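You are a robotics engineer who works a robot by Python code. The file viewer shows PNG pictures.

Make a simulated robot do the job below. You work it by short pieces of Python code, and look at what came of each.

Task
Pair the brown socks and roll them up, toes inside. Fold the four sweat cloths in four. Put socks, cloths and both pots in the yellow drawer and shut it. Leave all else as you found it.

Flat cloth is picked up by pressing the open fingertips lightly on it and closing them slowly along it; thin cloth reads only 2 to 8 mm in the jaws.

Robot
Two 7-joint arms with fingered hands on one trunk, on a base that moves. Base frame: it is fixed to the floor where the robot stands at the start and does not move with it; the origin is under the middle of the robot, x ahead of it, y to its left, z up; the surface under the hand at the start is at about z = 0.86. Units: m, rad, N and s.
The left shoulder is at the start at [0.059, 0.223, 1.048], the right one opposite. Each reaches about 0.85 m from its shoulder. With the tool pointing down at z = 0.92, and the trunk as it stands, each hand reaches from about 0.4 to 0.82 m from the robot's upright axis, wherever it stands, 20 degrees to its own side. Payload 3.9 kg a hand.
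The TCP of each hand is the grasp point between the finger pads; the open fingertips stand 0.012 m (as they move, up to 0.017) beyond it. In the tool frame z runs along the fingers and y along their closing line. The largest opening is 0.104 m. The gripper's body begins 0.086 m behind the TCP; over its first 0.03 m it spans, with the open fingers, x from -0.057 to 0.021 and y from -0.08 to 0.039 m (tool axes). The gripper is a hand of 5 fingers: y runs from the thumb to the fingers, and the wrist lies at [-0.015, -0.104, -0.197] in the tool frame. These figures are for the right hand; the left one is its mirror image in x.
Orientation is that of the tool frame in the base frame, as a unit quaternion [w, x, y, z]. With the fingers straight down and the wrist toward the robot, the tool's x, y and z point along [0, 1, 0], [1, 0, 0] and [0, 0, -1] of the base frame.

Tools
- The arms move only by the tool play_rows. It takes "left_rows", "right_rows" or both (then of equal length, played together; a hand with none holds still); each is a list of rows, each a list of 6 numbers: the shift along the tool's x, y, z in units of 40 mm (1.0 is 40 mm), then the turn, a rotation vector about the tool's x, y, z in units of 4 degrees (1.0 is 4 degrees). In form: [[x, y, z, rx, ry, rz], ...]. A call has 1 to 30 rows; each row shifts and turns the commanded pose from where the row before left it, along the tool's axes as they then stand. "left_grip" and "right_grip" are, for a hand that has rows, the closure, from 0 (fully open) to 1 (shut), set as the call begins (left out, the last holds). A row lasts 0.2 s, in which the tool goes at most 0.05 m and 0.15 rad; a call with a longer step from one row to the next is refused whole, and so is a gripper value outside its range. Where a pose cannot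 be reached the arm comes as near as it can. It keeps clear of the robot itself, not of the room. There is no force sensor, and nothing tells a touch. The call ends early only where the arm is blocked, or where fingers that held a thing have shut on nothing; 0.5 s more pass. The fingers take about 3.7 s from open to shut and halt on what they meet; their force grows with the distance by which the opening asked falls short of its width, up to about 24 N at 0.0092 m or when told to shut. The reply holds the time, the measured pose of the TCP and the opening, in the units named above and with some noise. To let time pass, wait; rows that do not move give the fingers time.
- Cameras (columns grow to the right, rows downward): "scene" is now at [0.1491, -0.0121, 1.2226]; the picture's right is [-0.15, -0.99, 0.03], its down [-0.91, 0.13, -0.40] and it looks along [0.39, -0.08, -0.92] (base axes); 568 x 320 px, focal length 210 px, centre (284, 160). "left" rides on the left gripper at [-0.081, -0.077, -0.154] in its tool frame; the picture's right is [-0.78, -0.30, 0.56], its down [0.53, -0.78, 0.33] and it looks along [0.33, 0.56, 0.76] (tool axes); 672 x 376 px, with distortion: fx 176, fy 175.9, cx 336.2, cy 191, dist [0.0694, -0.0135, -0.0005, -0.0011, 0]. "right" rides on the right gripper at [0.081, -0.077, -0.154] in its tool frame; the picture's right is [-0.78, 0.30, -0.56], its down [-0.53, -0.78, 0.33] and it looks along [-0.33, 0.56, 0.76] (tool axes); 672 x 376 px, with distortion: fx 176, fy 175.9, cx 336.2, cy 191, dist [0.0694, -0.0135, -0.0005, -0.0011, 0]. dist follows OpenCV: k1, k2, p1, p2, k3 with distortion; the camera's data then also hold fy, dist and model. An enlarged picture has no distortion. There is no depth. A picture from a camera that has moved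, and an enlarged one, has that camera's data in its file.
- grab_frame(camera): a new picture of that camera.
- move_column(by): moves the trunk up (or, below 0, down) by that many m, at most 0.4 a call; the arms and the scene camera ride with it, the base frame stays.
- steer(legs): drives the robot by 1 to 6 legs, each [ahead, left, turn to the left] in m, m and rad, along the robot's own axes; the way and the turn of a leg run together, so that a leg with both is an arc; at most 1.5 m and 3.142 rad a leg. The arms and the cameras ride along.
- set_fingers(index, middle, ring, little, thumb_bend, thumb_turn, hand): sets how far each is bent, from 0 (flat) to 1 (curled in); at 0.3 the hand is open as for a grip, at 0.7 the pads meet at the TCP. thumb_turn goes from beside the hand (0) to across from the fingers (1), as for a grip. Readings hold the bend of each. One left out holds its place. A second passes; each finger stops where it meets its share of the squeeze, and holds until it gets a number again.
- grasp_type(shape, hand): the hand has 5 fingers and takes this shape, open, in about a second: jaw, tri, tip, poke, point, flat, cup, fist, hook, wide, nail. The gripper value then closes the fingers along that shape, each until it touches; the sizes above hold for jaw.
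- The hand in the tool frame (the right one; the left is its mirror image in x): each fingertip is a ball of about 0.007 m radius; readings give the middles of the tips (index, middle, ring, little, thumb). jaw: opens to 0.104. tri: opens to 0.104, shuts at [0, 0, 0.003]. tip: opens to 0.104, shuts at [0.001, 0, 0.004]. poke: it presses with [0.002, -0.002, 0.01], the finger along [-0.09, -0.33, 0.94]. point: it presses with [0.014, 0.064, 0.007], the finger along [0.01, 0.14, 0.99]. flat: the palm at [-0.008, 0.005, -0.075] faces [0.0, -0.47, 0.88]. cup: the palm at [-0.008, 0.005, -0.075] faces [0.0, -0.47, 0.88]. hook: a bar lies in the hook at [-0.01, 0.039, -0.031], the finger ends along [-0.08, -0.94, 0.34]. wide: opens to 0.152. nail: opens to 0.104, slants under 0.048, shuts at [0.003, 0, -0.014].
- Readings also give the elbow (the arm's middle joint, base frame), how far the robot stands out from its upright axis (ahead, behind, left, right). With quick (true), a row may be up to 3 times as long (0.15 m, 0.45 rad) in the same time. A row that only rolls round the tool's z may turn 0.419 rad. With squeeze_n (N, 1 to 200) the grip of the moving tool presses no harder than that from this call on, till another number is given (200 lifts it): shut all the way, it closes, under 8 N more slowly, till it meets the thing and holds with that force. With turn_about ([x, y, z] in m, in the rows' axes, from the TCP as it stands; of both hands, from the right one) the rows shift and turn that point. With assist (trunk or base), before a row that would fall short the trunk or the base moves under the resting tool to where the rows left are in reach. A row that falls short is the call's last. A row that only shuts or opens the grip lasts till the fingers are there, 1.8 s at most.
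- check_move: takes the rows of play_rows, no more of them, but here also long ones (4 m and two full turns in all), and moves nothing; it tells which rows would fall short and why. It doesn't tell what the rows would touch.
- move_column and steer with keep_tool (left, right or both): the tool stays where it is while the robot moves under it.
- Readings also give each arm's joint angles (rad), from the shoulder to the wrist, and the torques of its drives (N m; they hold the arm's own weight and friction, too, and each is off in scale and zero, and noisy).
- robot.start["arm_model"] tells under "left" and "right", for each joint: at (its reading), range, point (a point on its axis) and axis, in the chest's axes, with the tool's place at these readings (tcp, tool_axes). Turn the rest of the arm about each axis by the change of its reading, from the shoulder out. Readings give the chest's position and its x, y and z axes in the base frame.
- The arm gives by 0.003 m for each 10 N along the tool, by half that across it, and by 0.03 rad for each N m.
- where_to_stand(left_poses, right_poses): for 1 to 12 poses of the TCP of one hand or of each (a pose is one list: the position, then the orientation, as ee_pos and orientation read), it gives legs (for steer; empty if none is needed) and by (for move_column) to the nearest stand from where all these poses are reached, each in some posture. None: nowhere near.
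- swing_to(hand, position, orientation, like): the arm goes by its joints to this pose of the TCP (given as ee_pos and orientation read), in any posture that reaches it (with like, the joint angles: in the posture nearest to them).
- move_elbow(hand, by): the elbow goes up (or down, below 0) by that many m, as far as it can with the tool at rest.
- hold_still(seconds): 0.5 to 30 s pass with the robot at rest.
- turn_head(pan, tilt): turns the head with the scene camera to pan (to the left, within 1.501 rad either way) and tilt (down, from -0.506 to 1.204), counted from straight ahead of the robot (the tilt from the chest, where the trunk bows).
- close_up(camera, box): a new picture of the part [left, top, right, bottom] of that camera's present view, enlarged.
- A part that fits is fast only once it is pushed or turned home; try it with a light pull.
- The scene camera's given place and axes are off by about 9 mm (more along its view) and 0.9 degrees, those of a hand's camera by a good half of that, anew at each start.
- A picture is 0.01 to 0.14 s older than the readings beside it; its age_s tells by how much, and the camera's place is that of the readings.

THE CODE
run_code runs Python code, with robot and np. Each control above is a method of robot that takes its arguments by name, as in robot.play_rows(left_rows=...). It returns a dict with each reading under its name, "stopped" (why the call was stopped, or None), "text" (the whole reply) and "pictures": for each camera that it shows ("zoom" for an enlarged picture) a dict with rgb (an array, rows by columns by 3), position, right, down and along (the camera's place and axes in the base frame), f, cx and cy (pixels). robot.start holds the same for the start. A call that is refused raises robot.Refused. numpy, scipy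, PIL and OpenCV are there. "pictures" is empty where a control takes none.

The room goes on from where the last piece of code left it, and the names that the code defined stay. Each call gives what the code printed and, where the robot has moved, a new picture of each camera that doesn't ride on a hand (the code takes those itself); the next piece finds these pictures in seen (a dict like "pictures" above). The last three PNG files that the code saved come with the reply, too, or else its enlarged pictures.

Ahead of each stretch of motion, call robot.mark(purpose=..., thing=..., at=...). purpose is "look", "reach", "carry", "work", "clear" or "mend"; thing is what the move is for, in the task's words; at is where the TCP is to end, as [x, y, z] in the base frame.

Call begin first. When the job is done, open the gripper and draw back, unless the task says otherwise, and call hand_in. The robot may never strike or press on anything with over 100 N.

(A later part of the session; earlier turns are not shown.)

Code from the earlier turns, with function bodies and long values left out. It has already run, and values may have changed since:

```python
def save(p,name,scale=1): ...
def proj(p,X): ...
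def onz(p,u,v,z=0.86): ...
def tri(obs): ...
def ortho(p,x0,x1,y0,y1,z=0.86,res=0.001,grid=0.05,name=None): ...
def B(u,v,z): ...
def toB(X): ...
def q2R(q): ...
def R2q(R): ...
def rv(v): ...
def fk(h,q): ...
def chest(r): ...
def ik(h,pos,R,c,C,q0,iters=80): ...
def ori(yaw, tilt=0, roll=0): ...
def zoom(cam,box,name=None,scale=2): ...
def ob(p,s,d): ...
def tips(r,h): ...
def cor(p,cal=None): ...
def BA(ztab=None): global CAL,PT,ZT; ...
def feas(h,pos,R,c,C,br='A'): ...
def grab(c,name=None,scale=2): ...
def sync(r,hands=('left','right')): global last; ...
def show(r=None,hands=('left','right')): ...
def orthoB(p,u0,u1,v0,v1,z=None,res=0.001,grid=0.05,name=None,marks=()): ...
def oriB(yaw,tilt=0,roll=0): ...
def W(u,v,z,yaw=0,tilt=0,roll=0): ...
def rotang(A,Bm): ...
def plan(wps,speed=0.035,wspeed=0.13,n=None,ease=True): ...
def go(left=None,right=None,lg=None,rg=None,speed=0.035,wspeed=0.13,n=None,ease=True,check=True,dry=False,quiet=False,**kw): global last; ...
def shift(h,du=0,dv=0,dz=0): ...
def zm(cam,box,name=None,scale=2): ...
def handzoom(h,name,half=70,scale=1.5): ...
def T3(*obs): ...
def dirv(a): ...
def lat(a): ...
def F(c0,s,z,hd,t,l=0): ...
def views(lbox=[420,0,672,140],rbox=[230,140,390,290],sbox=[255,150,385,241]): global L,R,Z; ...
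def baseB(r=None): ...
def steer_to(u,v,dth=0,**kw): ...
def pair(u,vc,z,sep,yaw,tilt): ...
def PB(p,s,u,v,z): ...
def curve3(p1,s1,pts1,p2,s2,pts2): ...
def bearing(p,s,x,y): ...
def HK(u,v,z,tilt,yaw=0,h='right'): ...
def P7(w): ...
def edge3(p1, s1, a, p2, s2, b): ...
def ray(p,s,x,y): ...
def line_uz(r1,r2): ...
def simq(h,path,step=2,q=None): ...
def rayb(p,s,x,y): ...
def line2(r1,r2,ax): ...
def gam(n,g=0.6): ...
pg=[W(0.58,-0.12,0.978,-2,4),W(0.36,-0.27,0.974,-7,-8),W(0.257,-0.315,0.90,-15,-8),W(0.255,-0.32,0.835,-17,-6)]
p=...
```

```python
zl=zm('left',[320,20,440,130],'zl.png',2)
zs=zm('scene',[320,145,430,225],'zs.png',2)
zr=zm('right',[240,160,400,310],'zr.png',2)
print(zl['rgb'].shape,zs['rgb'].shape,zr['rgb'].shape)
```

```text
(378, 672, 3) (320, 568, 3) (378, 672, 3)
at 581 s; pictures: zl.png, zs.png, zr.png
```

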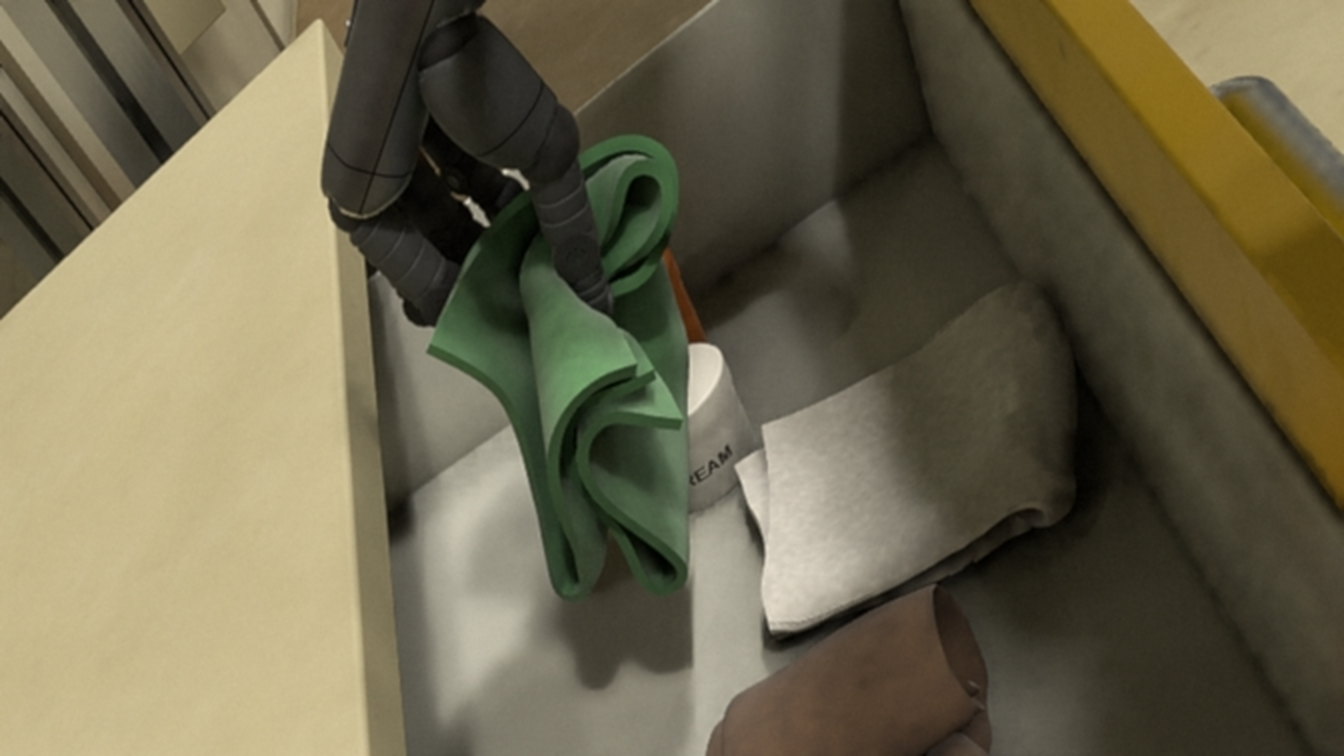

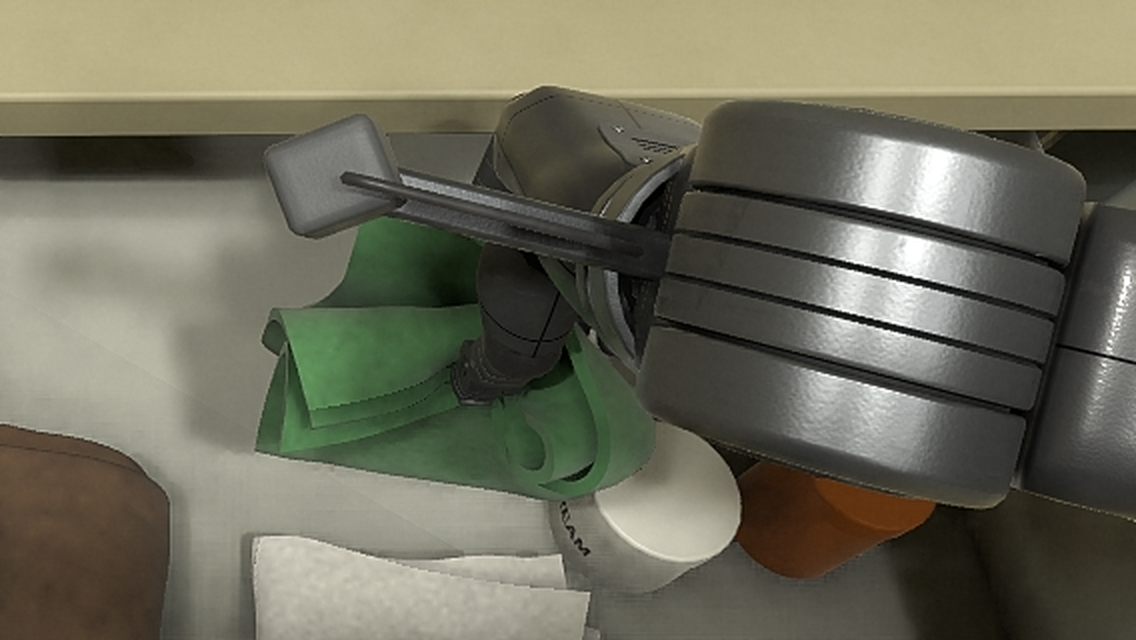

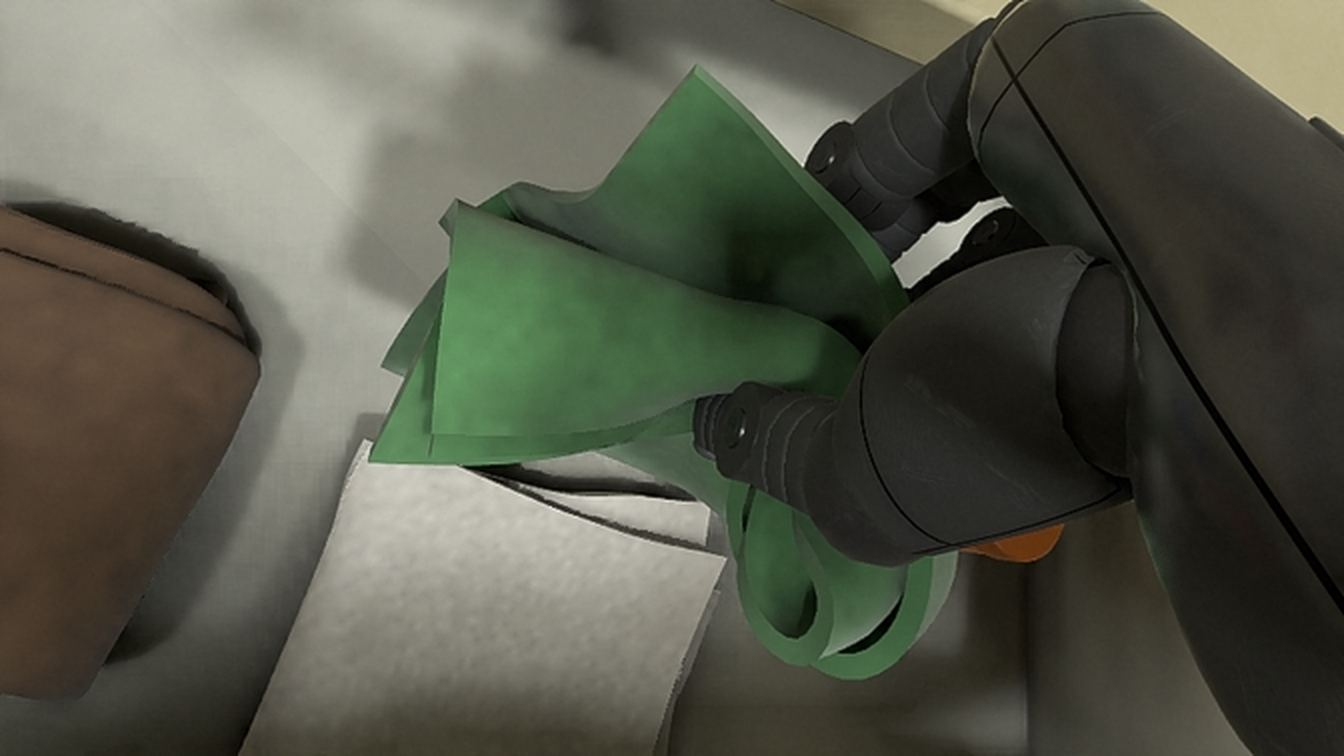

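```python
print('near loop',T3((zl,2,662,588),(zs,2,258,448)))
print('far loop',T3((zl,2,570,595),(zs,2,265,345)))
print('corner a',T3((zl,2,682,422),(zr,2,372,460)), T3((zl,2,682,422),(zs,2,283,450)))
print('corner d',T3((zl,2,430,350),(zr,2,697,68)))
print('spine top',T3((zl,2,660,145),(zr,2,865,675)), T3((zl,2,660,145),(zs,2,585,495)))
for z in (0.70,0.72,0.74): print('right low',z,PB(zs,2,652,440,z),PB(zs,2,600,490,z))
pg1=[W(0.258,-0.317,0.808,-14,4),W(0.268,-0.313,0.785,-12,15)]
pg2=[W(0.268,-0.313,0.768,-12,18),W(0.243,-0.313,0.753,-9,14),W(0.228,-0.313,0.728,-6,8)]
print(go(right=pg1+pg2,dry=True))
simq('right',pg1+pg2,1)
```

```text
near loop (array([ 0.2559, -0.268 ,  0.7408]), [0.0058, 0.0058])
far loop (array([ 0.2897, -0.2713,  0.7589]), [0.0048, 0.0048])
corner a (array([ 0.2253, -0.2576,  0.8082]), [0.0015, 0.0015]) (array([ 0.2258, -0.2571,  0.808 ]), [0.001, 0.001])
corner d (array([ 0.2915, -0.2833,  0.8702]), [0.0008, 0.0008])
spine top (array([ 0.1999, -0.3373,  0.8553]), [0.0012, 0.0012]) (array([ 0.1972, -0.3359,  0.8537]), [0.0041, 0.0041])
right low 0.7 [ 0.2663 -0.4398  0.7   ] [ 0.2454 -0.4132  0.7   ]
right low 0.72 [ 0.259  -0.4294  0.72  ] [ 0.2388 -0.4036  0.72  ]
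right low 0.74 [ 0.2517 -0.419   0.74  ] [ 0.2322 -0.3941  0.74  ]
CHECK 8 rows: every row is in reach
True
   0 0.0 [ 0.69  1.05 -1.24  2.44  0.35 -1.59  1.58] [[0.07, -0.6, 1.04], [0.16, -0.31, 1.03]]
   1 0.0 [ 0.64  1.04 -1.29  2.44  0.18 -1.56  1.6 ] [[0.06, -0.59, 1.03], [0.15, -0.31, 1.01]]
   2 0.0 [ 0.58  1.03 -1.36  2.41 -0.03 -1.53  1.63] [[0.05, -0.59, 1.02], [0.13, -0.3, 0.99]]
   3 0.0 [ 0.54  1.   -1.41  2.37 -0.22 -1.5   1.66] [[0.05, -0.59, 1.01], [0.12, -0.3, 0.96]]
   4 0.0 [ 0.47  0.97 -1.46  2.29 -0.42 -1.47  1.73] [[0.04, -0.58, 1.0], [0.11, -0.29, 0.92]]
   5 0.0 [ 0.45  1.01 -1.49  2.3  -0.41 -1.41  1.74] [[0.03, -0.59, 1.01], [0.09, -0.3, 0.92]]
   6 0.0 [ 0.45  1.03 -1.5   2.28 -0.35 -1.34  1.72] [[0.03, -0.59, 1.01], [0.09, -0.31, 0.91]]
   7 0.0 [ 0.46  1.03 -1.51  2.26 -0.32 -1.3   1.71] [[0.03, -0.59, 1.01], [0.1, -0.31, 0.91]]
at 581 s; pictures: scene
```

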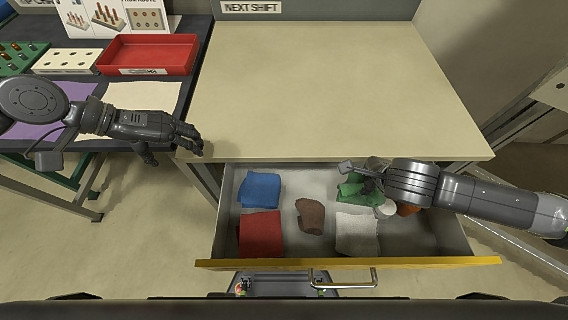

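```python
pg1=[W(0.262,-0.308,0.81,-13,5),W(0.277,-0.305,0.783,-9,18),W(0.279,-0.305,0.765,-8,21)]
if go(right=pg1,dry=True):
    r=go(right=pg1,speed=0.02)
    zl=zm('left',[320,40,440,150],'zl.png',2)
    zs=zm('scene',[310,145,420,225],'zs.png',2)
    p2=grab('right','r.png',2)
```

```text
CHECK 6 rows: every row is in reach
t 583.1 stopped None base [-0.0165, -0.1108, 0.378] chest [-0.037, -0.1194, 1.1798] pitch 1.9
right uvz [ 0.2815 -0.3064  0.7639] err mm [ 2.5 -1.4 -1.1] rot err [0.  0.1 0.2] gap 0.0039 bend [0.66, 0.67, 0.71, 0.71, 0.65, 1.0]
   tipz [0.762  0.764  0.7634 0.7752 0.7556] q [0.461, 0.965, -1.459, 2.243, -0.503, -1.389, 1.726] tau [6.71, 5.29, 4.26, 4.92, -0.97, -0.16, -0.07] elbow [ 0.04 -0.58  1.  ]
at 583 s; pictures: scene, zl.png, zs.png, r.png
```

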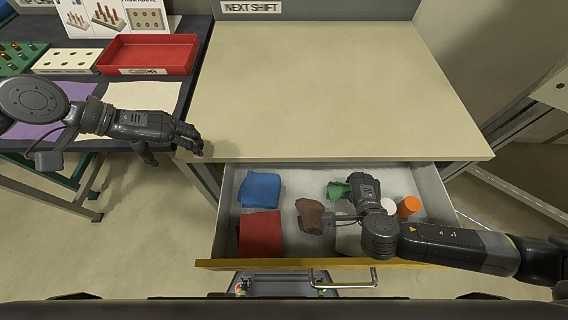

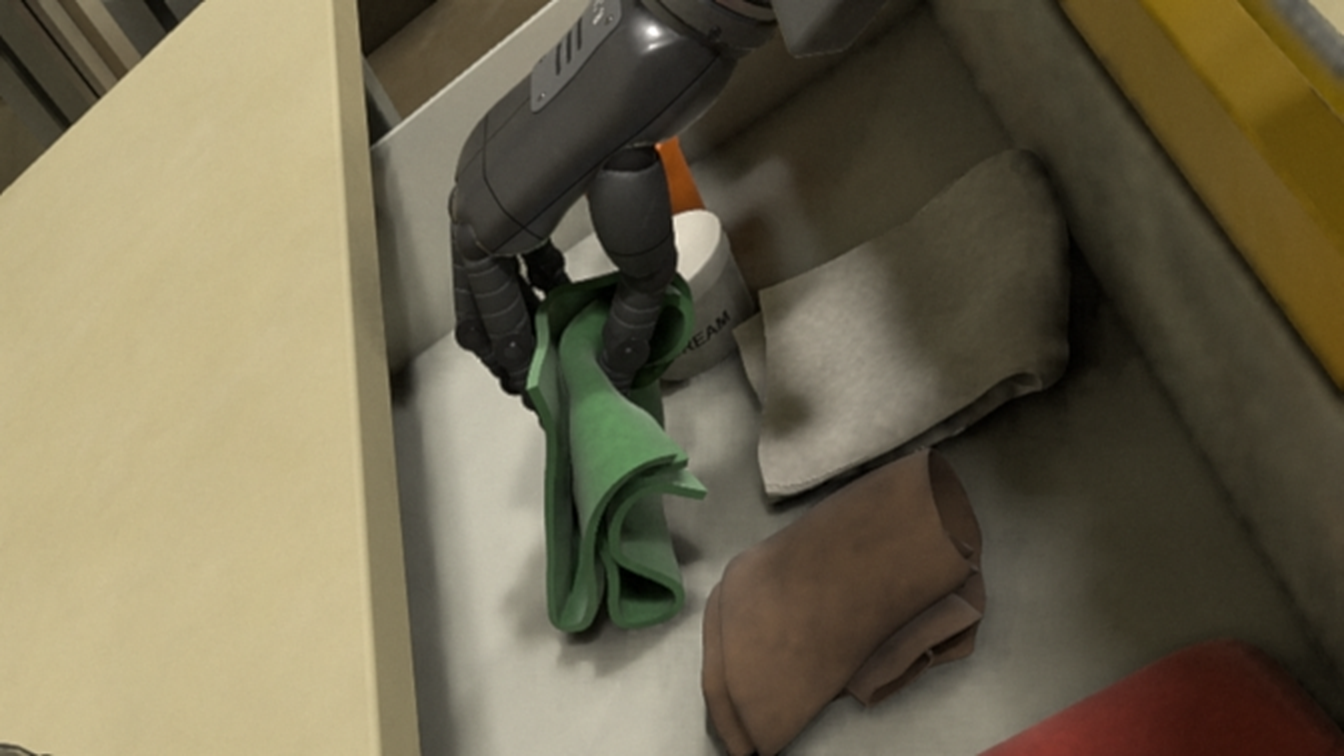

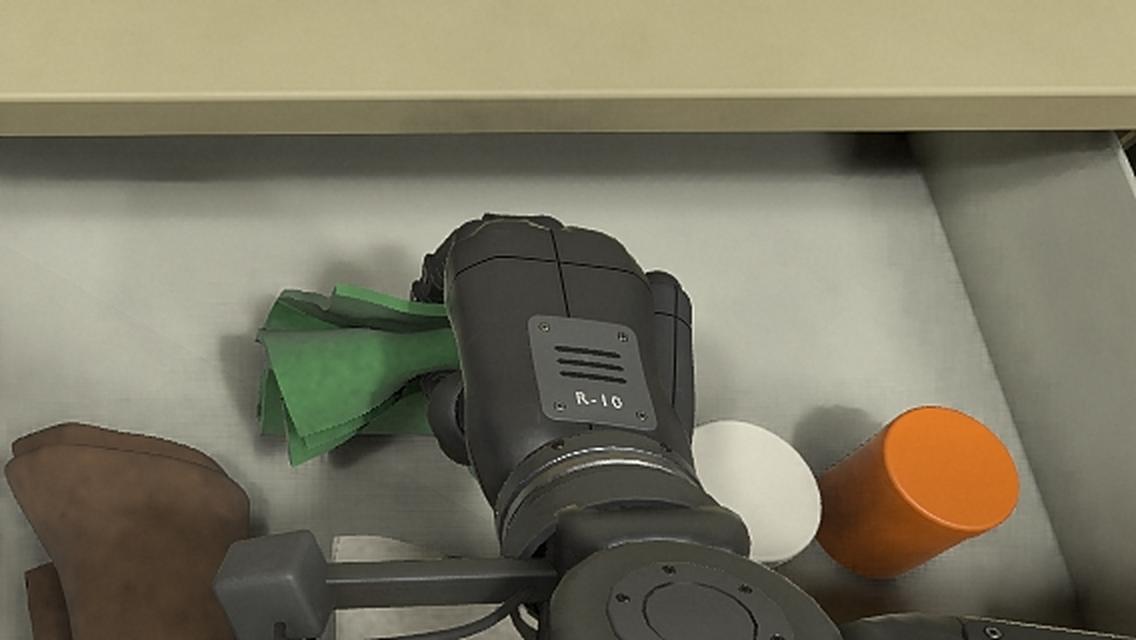

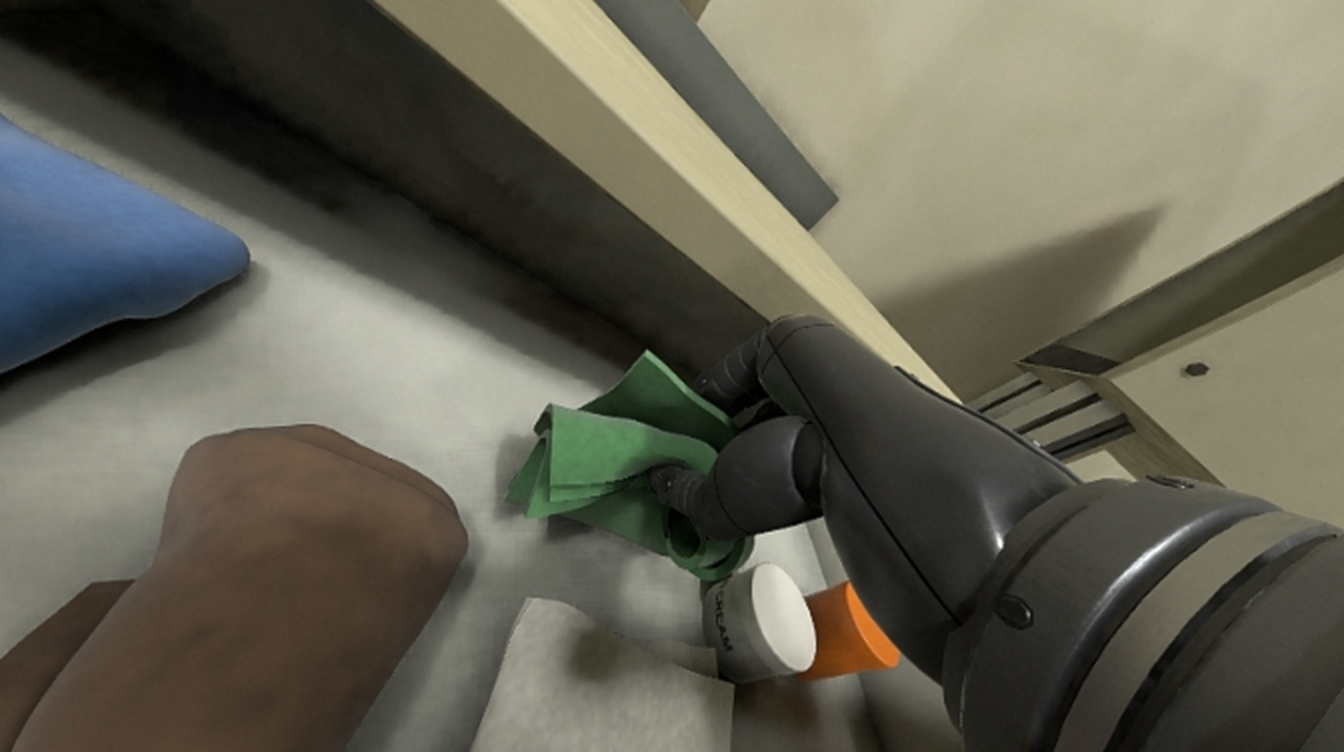

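```python
pg2=[W(0.258,-0.305,0.756,-6,18),W(0.238,-0.305,0.742,-4,14),W(0.231,-0.305,0.727,-3,10)]
if go(right=pg2,dry=True):
    r=go(right=pg2,speed=0.014)
    zl=zm('left',[320,40,440,150],'zl.png',2)
    zs=zm('scene',[310,145,420,225],'zs.png',2)
    p2=grab('right','r.png',2)
```

```text
CHECK 4 rows: every row is in reach
t 585.2 stopped None base [-0.0165, -0.1108, 0.378] chest [-0.0372, -0.1195, 1.1799] pitch 1.9
right uvz [ 0.2329 -0.3056  0.7267] err mm [ 1.9 -0.6 -0.3] rot err [-0.2  0.1  0. ] gap 0.0036 bend [0.66, 0.68, 0.71, 0.71, 0.65, 1.0]
   tipz [0.7235 0.7248 0.7257 0.738  0.7209] q [0.447, 1.025, -1.515, 2.25, -0.384, -1.265, 1.698] tau [5.17, 6.21, 3.75, 5.13, -0.76, -0.16, -0.03] elbow [ 0.03 -0.59  1.01]
at 585 s; pictures: scene, zl.png, zs.png, r.png
```

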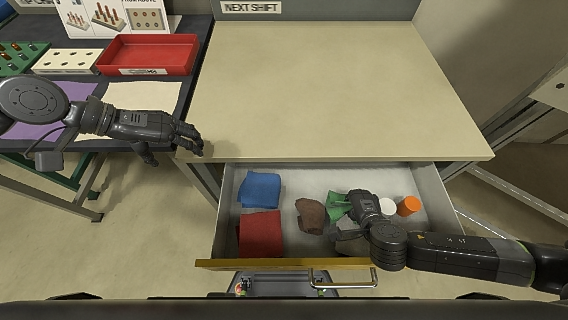

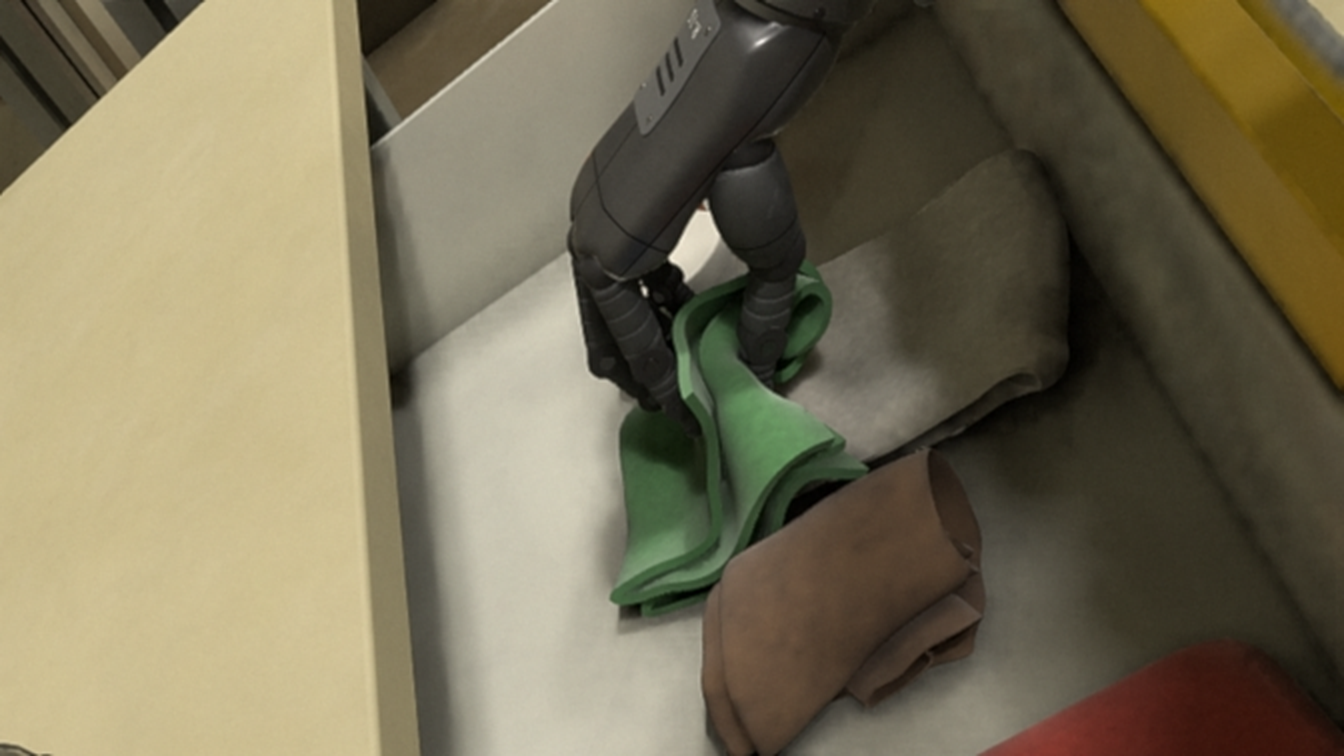

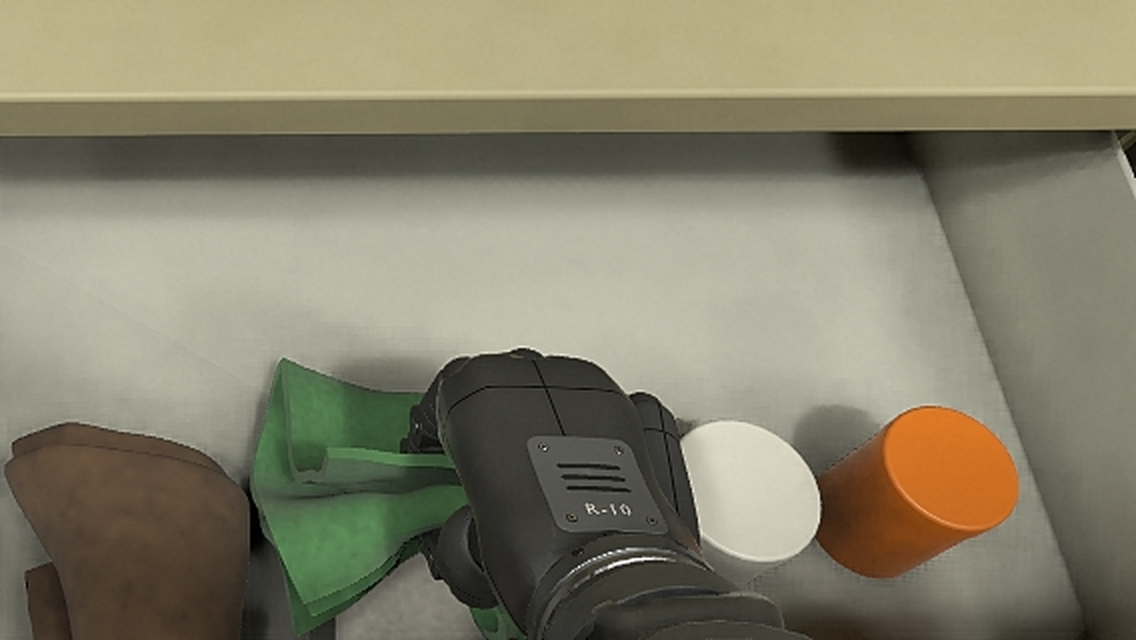

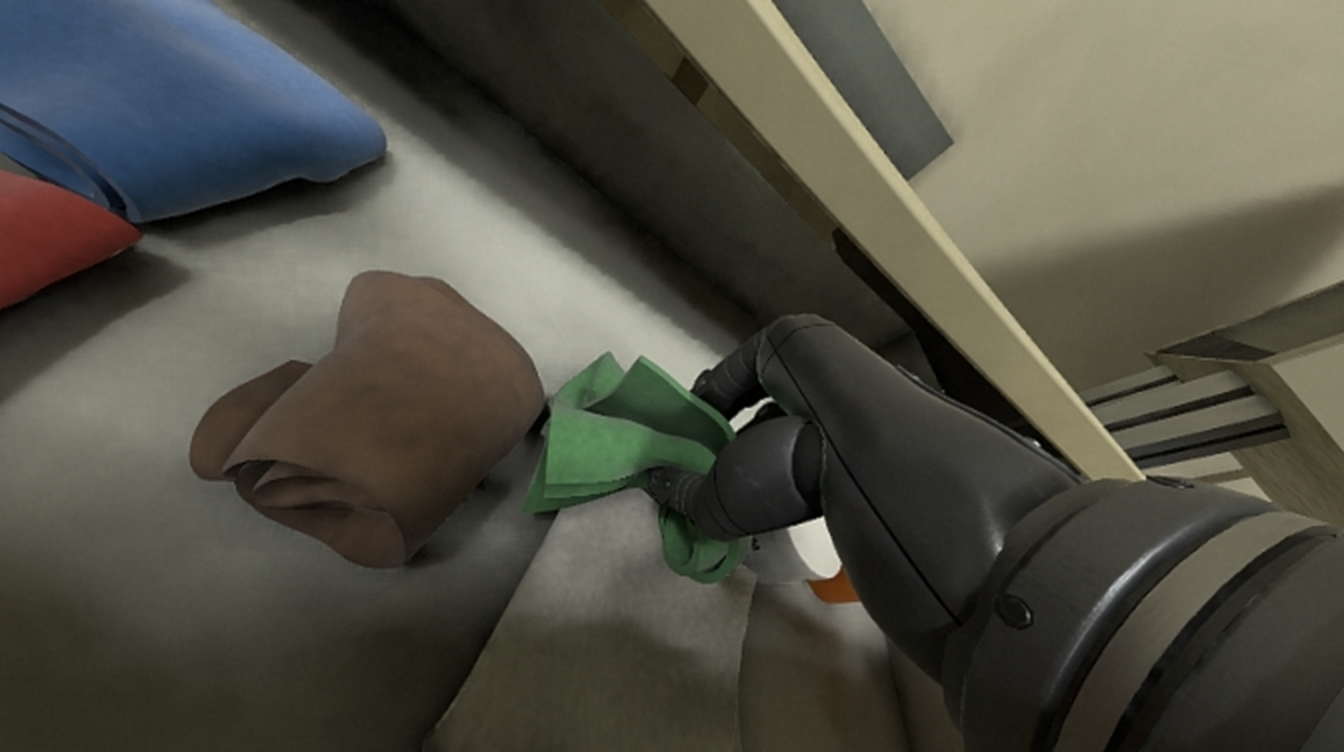

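```python
pg3=[W(0.305,-0.308,0.723,-3,14)]
r=go(right=pg3,speed=0.018)
zl=zm('left',[320,40,440,150],'zl.png',2)
zs=zm('scene',[310,145,420,225],'zs.png',2)
p2=grab('right','r.png',2)
```

```text
t 587.2 stopped None base [-0.0165, -0.1108, 0.378] chest [-0.0371, -0.1194, 1.1808] pitch 1.8
right uvz [ 0.307  -0.3089  0.7222] err mm [ 2.  -0.9 -0.8] rot err [ 0.  -0.1 -0. ] gap 0.0036 bend [0.66, 0.68, 0.71, 0.71, 0.65, 1.0]
   tipz [0.7196 0.721  0.7214 0.7336 0.7154] q [0.546, 0.958, -1.463, 2.084, -0.319, -1.155, 1.674] tau [7.09, 6.28, 4.8, 4.54, -0.87, -0.18, -0.03] elbow [ 0.06 -0.58  1.  ]
at 587 s; pictures: scene, zl.png, zs.png, r.png
```

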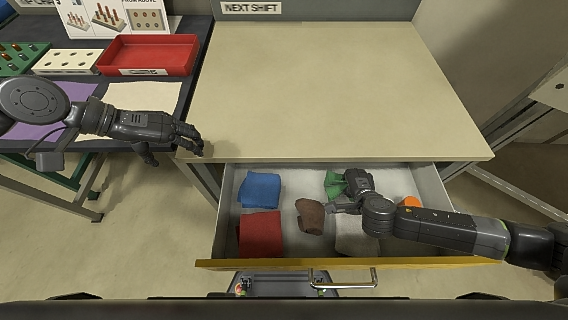

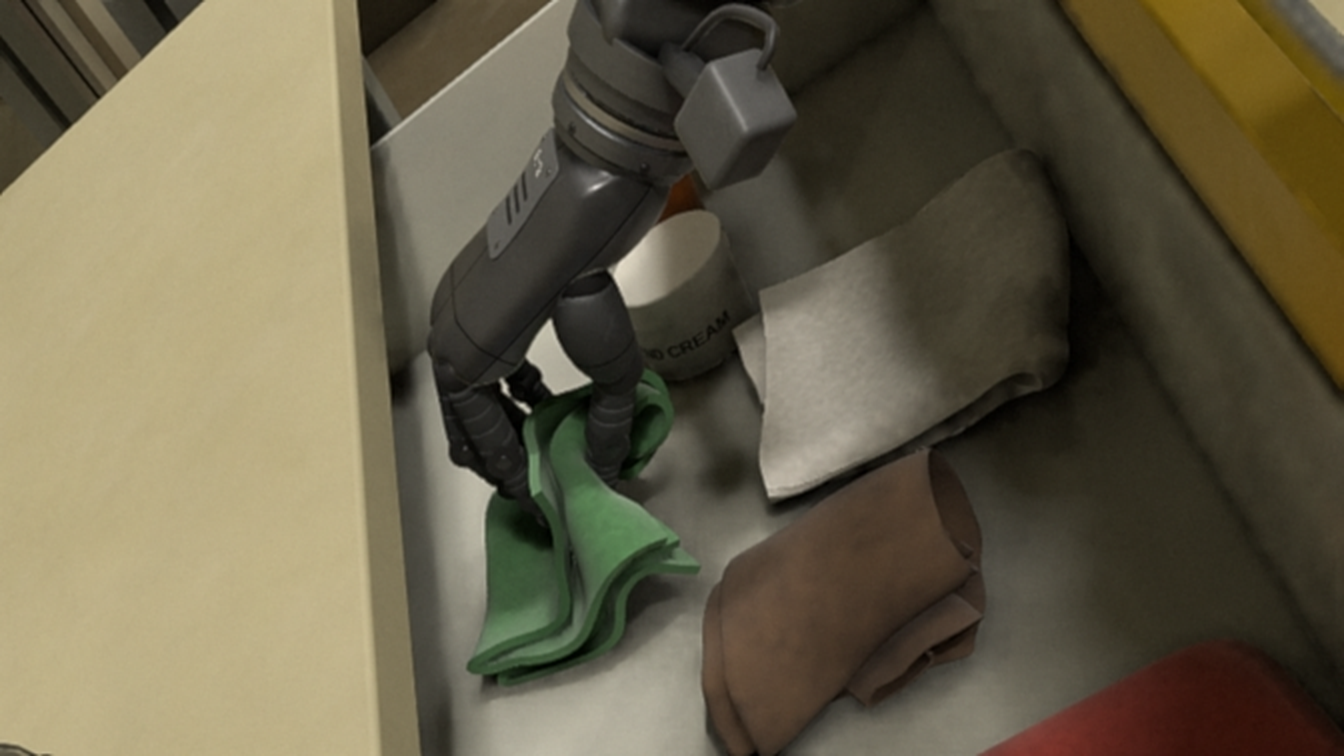

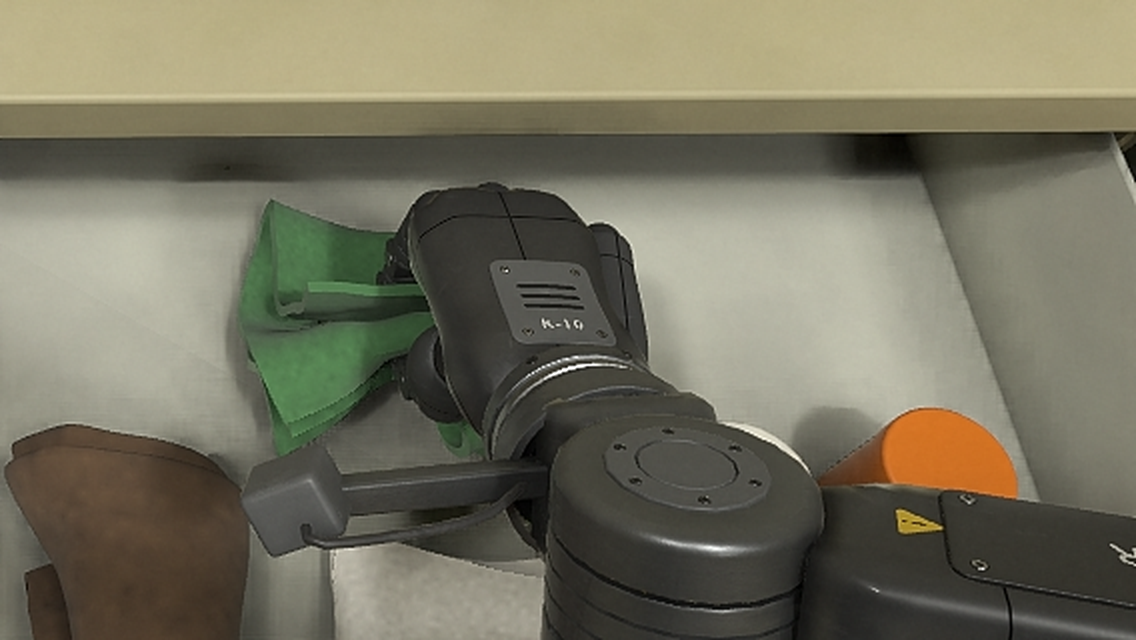

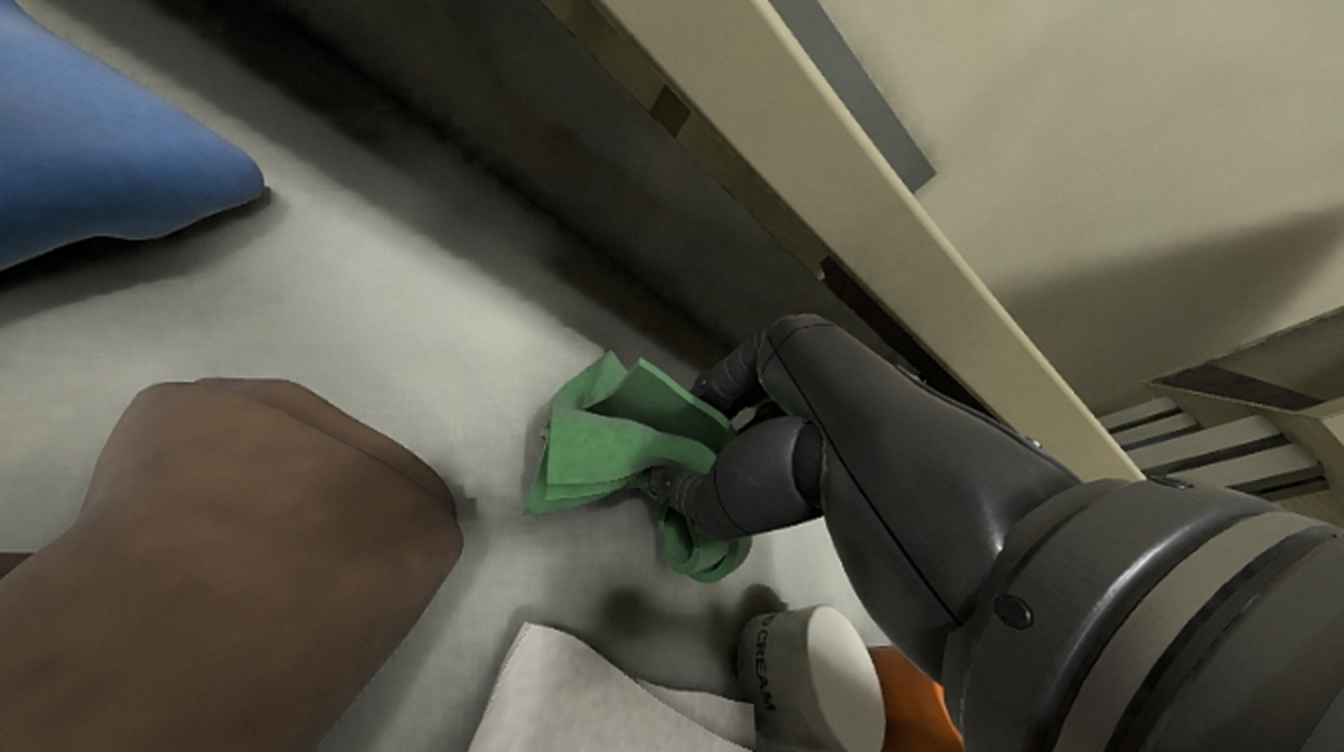

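```python
robot.mark(purpose='clear',thing='green sweat cloth',at=B(0.22,-0.305,0.80).tolist())
r=go(right=[W(0.272,-0.308,0.729,-3,14)],rg=0.12,n=11,ease=False)
zl=zm('left',[320,40,440,150],'zl.png',2)
zs=zm('scene',[310,145,420,225],'zs.png',2)
p2=grab('right','r.png',2)
```

```text
t 589.7 stopped None base [-0.0165, -0.1108, 0.378] chest [-0.0373, -0.1195, 1.1808] pitch 1.8
right uvz [ 0.2726 -0.31    0.7282] err mm [ 0.6 -2.  -0.8] rot err [ 0.  -0.1 -0. ] gap 0.0901 bend [0.35, 0.35, 0.35, 0.35, 0.36, 0.98]
   tipz [0.7374 0.7371 0.7395 0.7577 0.7126] q [0.478, 1.0, -1.475, 2.171, -0.393, -1.21, 1.698] tau [6.17, 6.26, 4.1, 4.56, -0.89, -0.2, 0.03] elbow [ 0.04 -0.59  1.01]
at 590 s; pictures: scene, zl.png, zs.png, r.png
```

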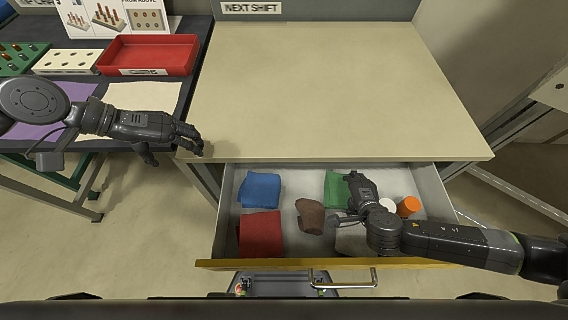

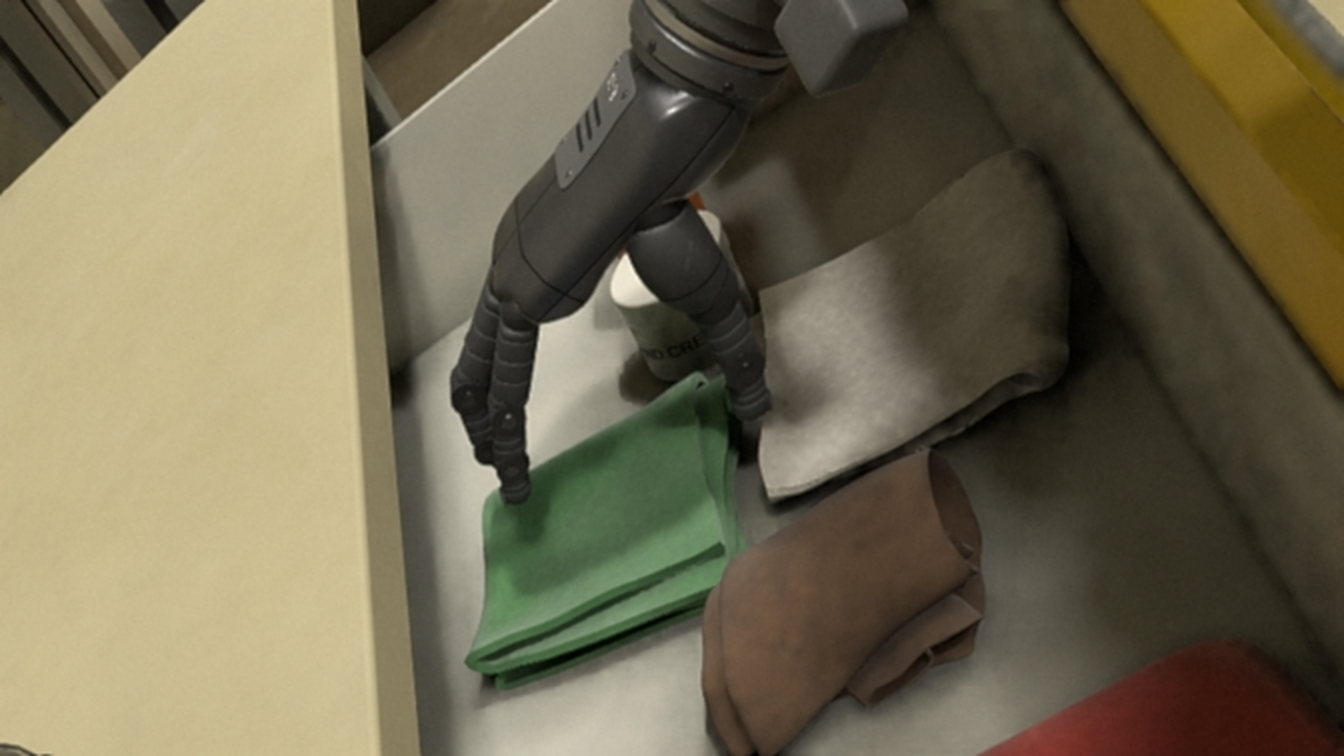

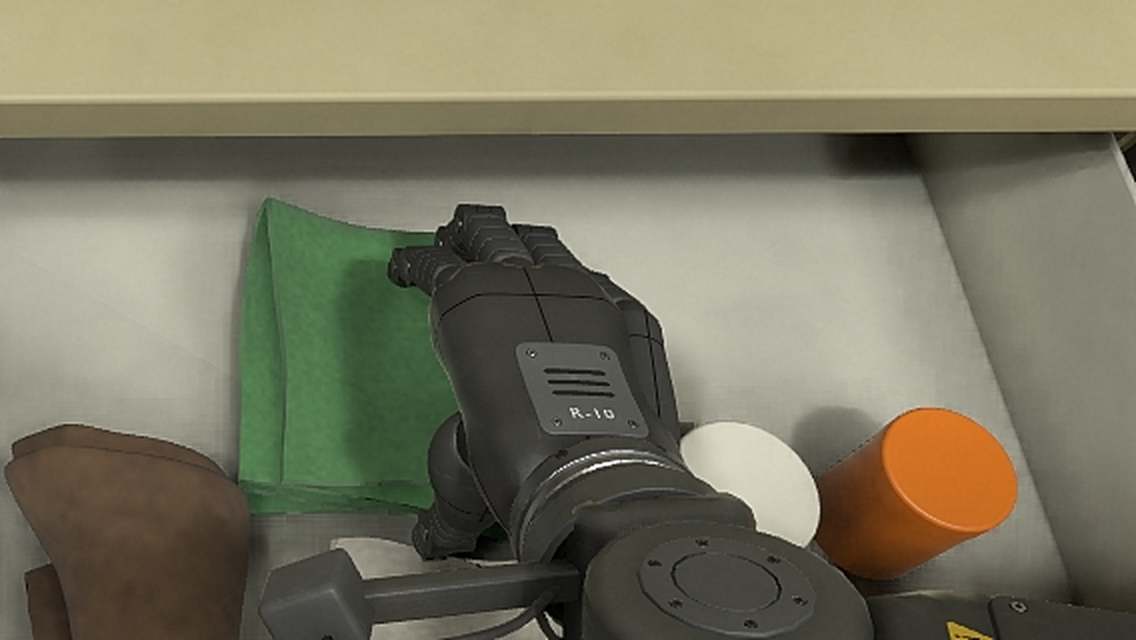

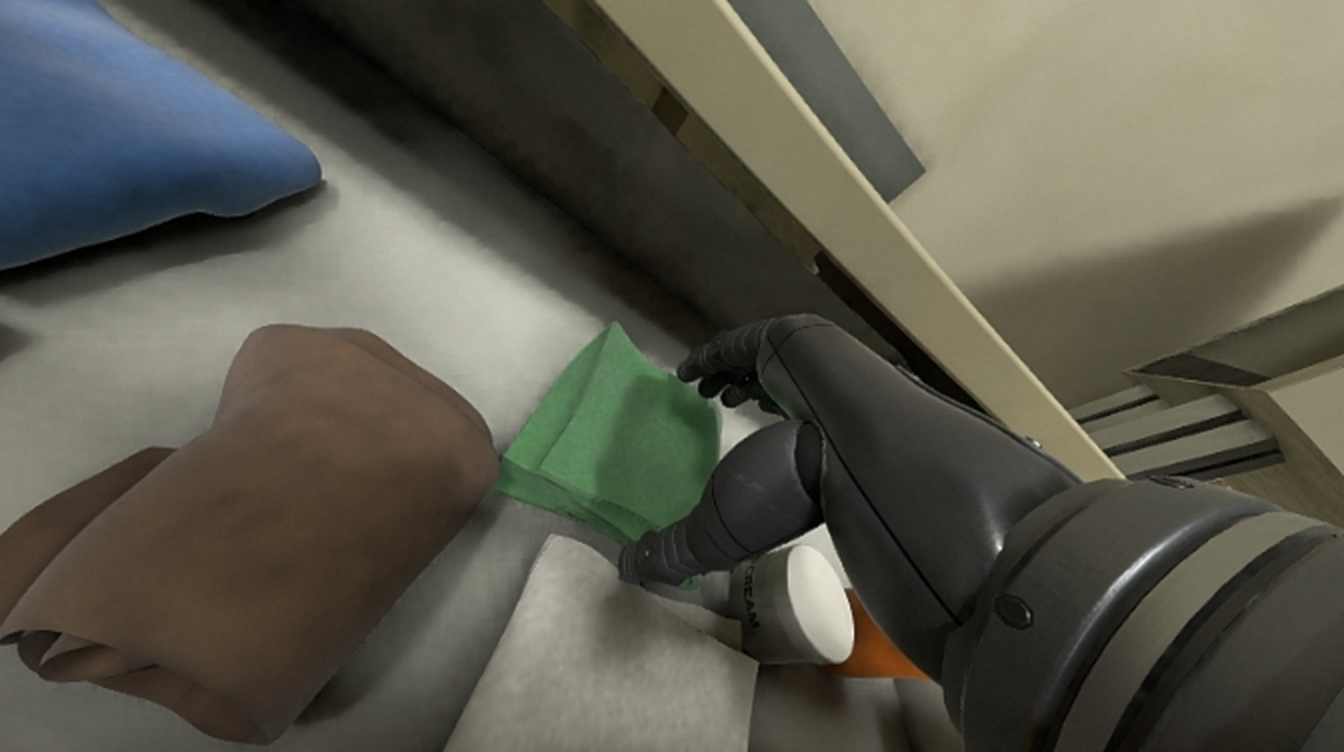

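```python
for end in [W(0.245,-0.39,0.885,10,-8),W(0.245,-0.40,0.885,25,-4),W(0.24,-0.42,0.885,30,0),W(0.25,-0.36,0.885,45,0)]:
    pr=[W(0.243,-0.315,0.775,0,6),W(0.24,-0.34,0.83,8,-2),end]
    print(go(right=pr,dry=True)); simq('right',pr,3)
```

```text
CHECK 8 rows: every row is in reach
True
   0 0.0 [ 0.49  1.02 -1.47  2.22 -0.35 -1.22  1.67] [[0.04, -0.59, 1.01], [0.12, -0.32, 0.91]]
   3 0.0 [ 0.7   1.26 -1.41  2.45  0.18 -1.14  1.37] [[0.03, -0.63, 1.09], [0.14, -0.35, 1.01]]
   6 0.0 [ 0.93  1.49 -1.3   2.46  0.78 -1.03  0.98] [[-0.01, -0.65, 1.16], [0.17, -0.41, 1.09]]
   7 0.0 [ 0.95  1.51 -1.29  2.45  0.86 -1.03  0.92] [[-0.02, -0.65, 1.16], [0.17, -0.42, 1.09]]
CHECK 8 rows: every row is in reach
True
   0 0.0 [ 0.49  1.02 -1.47  2.22 -0.34 -1.22  1.67] [[0.04, -0.59, 1.01], [0.12, -0.32, 0.91]]
   3 0.0 [ 0.71  1.27 -1.41  2.46  0.21 -1.14  1.36] [[0.03, -0.63, 1.09], [0.14, -0.36, 1.01]]
   6 0.0 [ 0.92  1.59 -1.33  2.42  0.88 -0.79  0.67] [[-0.03, -0.65, 1.18], [0.16, -0.44, 1.08]]
   7 0.0 [ 0.94  1.62 -1.31  2.4   0.99 -0.76  0.54] [[-0.04, -0.65, 1.18], [0.17, -0.45, 1.09]]
CHECK 9 rows: every row is in reach
True
   0 0.0 [ 0.49  1.02 -1.47  2.22 -0.35 -1.22  1.67] [[0.04, -0.59, 1.01], [0.12, -0.32, 0.91]]
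   3 0.0 [ 0.7   1.26 -1.41  2.46  0.18 -1.15  1.37] [[0.03, -0.63, 1.09], [0.14, -0.35, 1.01]]
   6 0.0 [ 0.87  1.61 -1.35  2.44  0.74 -0.7   0.76] [[-0.04, -0.65, 1.18], [0.15, -0.44, 1.07]]
   8 0.0 [ 0.86  1.73 -1.3   2.36  1.11 -0.54  0.3 ] [[-0.07, -0.65, 1.21], [0.16, -0.49, 1.08]]
CHECK 11 rows: every row is in reach
True
   0 0.0 [ 0.49  1.02 -1.47  2.22 -0.34 -1.22  1.67] [[0.04, -0.59, 1.01], [0.12, -0.32, 0.91]]
   3 0.0 [ 0.71  1.28 -1.41  2.46  0.21 -1.13  1.35] [[0.03, -0.63, 1.09], [0.14, -0.36, 1.01]]
   6 0.0 [ 0.88  1.49 -1.36  2.47  0.66 -0.82  0.84] [[-0.01, -0.64, 1.15], [0.16, -0.41, 1.06]]
   9 0.0 [ 0.96  1.55 -1.33  2.37  1.16 -0.67  0.17] [[-0.02, -0.65, 1.17], [0.18, -0.44, 1.08]]
   10 0.0 [ 0.96  1.54 -1.33  2.35  1.22 -0.66  0.08] [[-0.02, -0.65, 1.17], [0.19, -0.44, 1.08]]
at 590 s; pictures: scene
```

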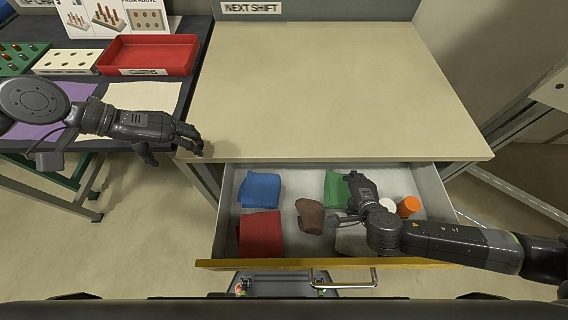

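```python
robot.mark(purpose='clear',thing='green sweat cloth',at=B(0.245,-0.39,0.88).tolist())
pr=[W(0.243,-0.315,0.775,0,6),W(0.24,-0.34,0.83,4,-2),W(0.243,-0.39,0.88,6,-8)]
r=go(right=pr,speed=0.03)
p=grab('scene','s.png',2)
zs=zm('scene',[215,160,425,270],'zs.png',2)
p2=grab('right','r.png',2)
orthoB(zs,0.06,0.42,-0.52,0.10,z=0.686,res=0.0005,name='o.png')
```

```text
t 592.1 stopped None base [-0.0165, -0.1108, 0.378] chest [-0.0371, -0.12, 1.1805] pitch 1.8
right uvz [ 0.2434 -0.3916  0.8793] err mm [ 0.4 -1.6 -0.7] rot err [-0.3  0.2 -0. ] gap 0.0901 bend [0.35, 0.35, 0.35, 0.35, 0.36, 0.98]
   tipz [0.8684 0.8686 0.8703 0.889  0.8838] q [0.904, 1.513, -1.265, 2.464, 0.792, -1.049, 1.028] tau [5.44, 6.0, 5.41, 2.05, -0.54, 0.22, 0.0] elbow [-0.01 -0.65  1.16]
at 592 s; pictures: scene, zs.png, r.png, o.png
```

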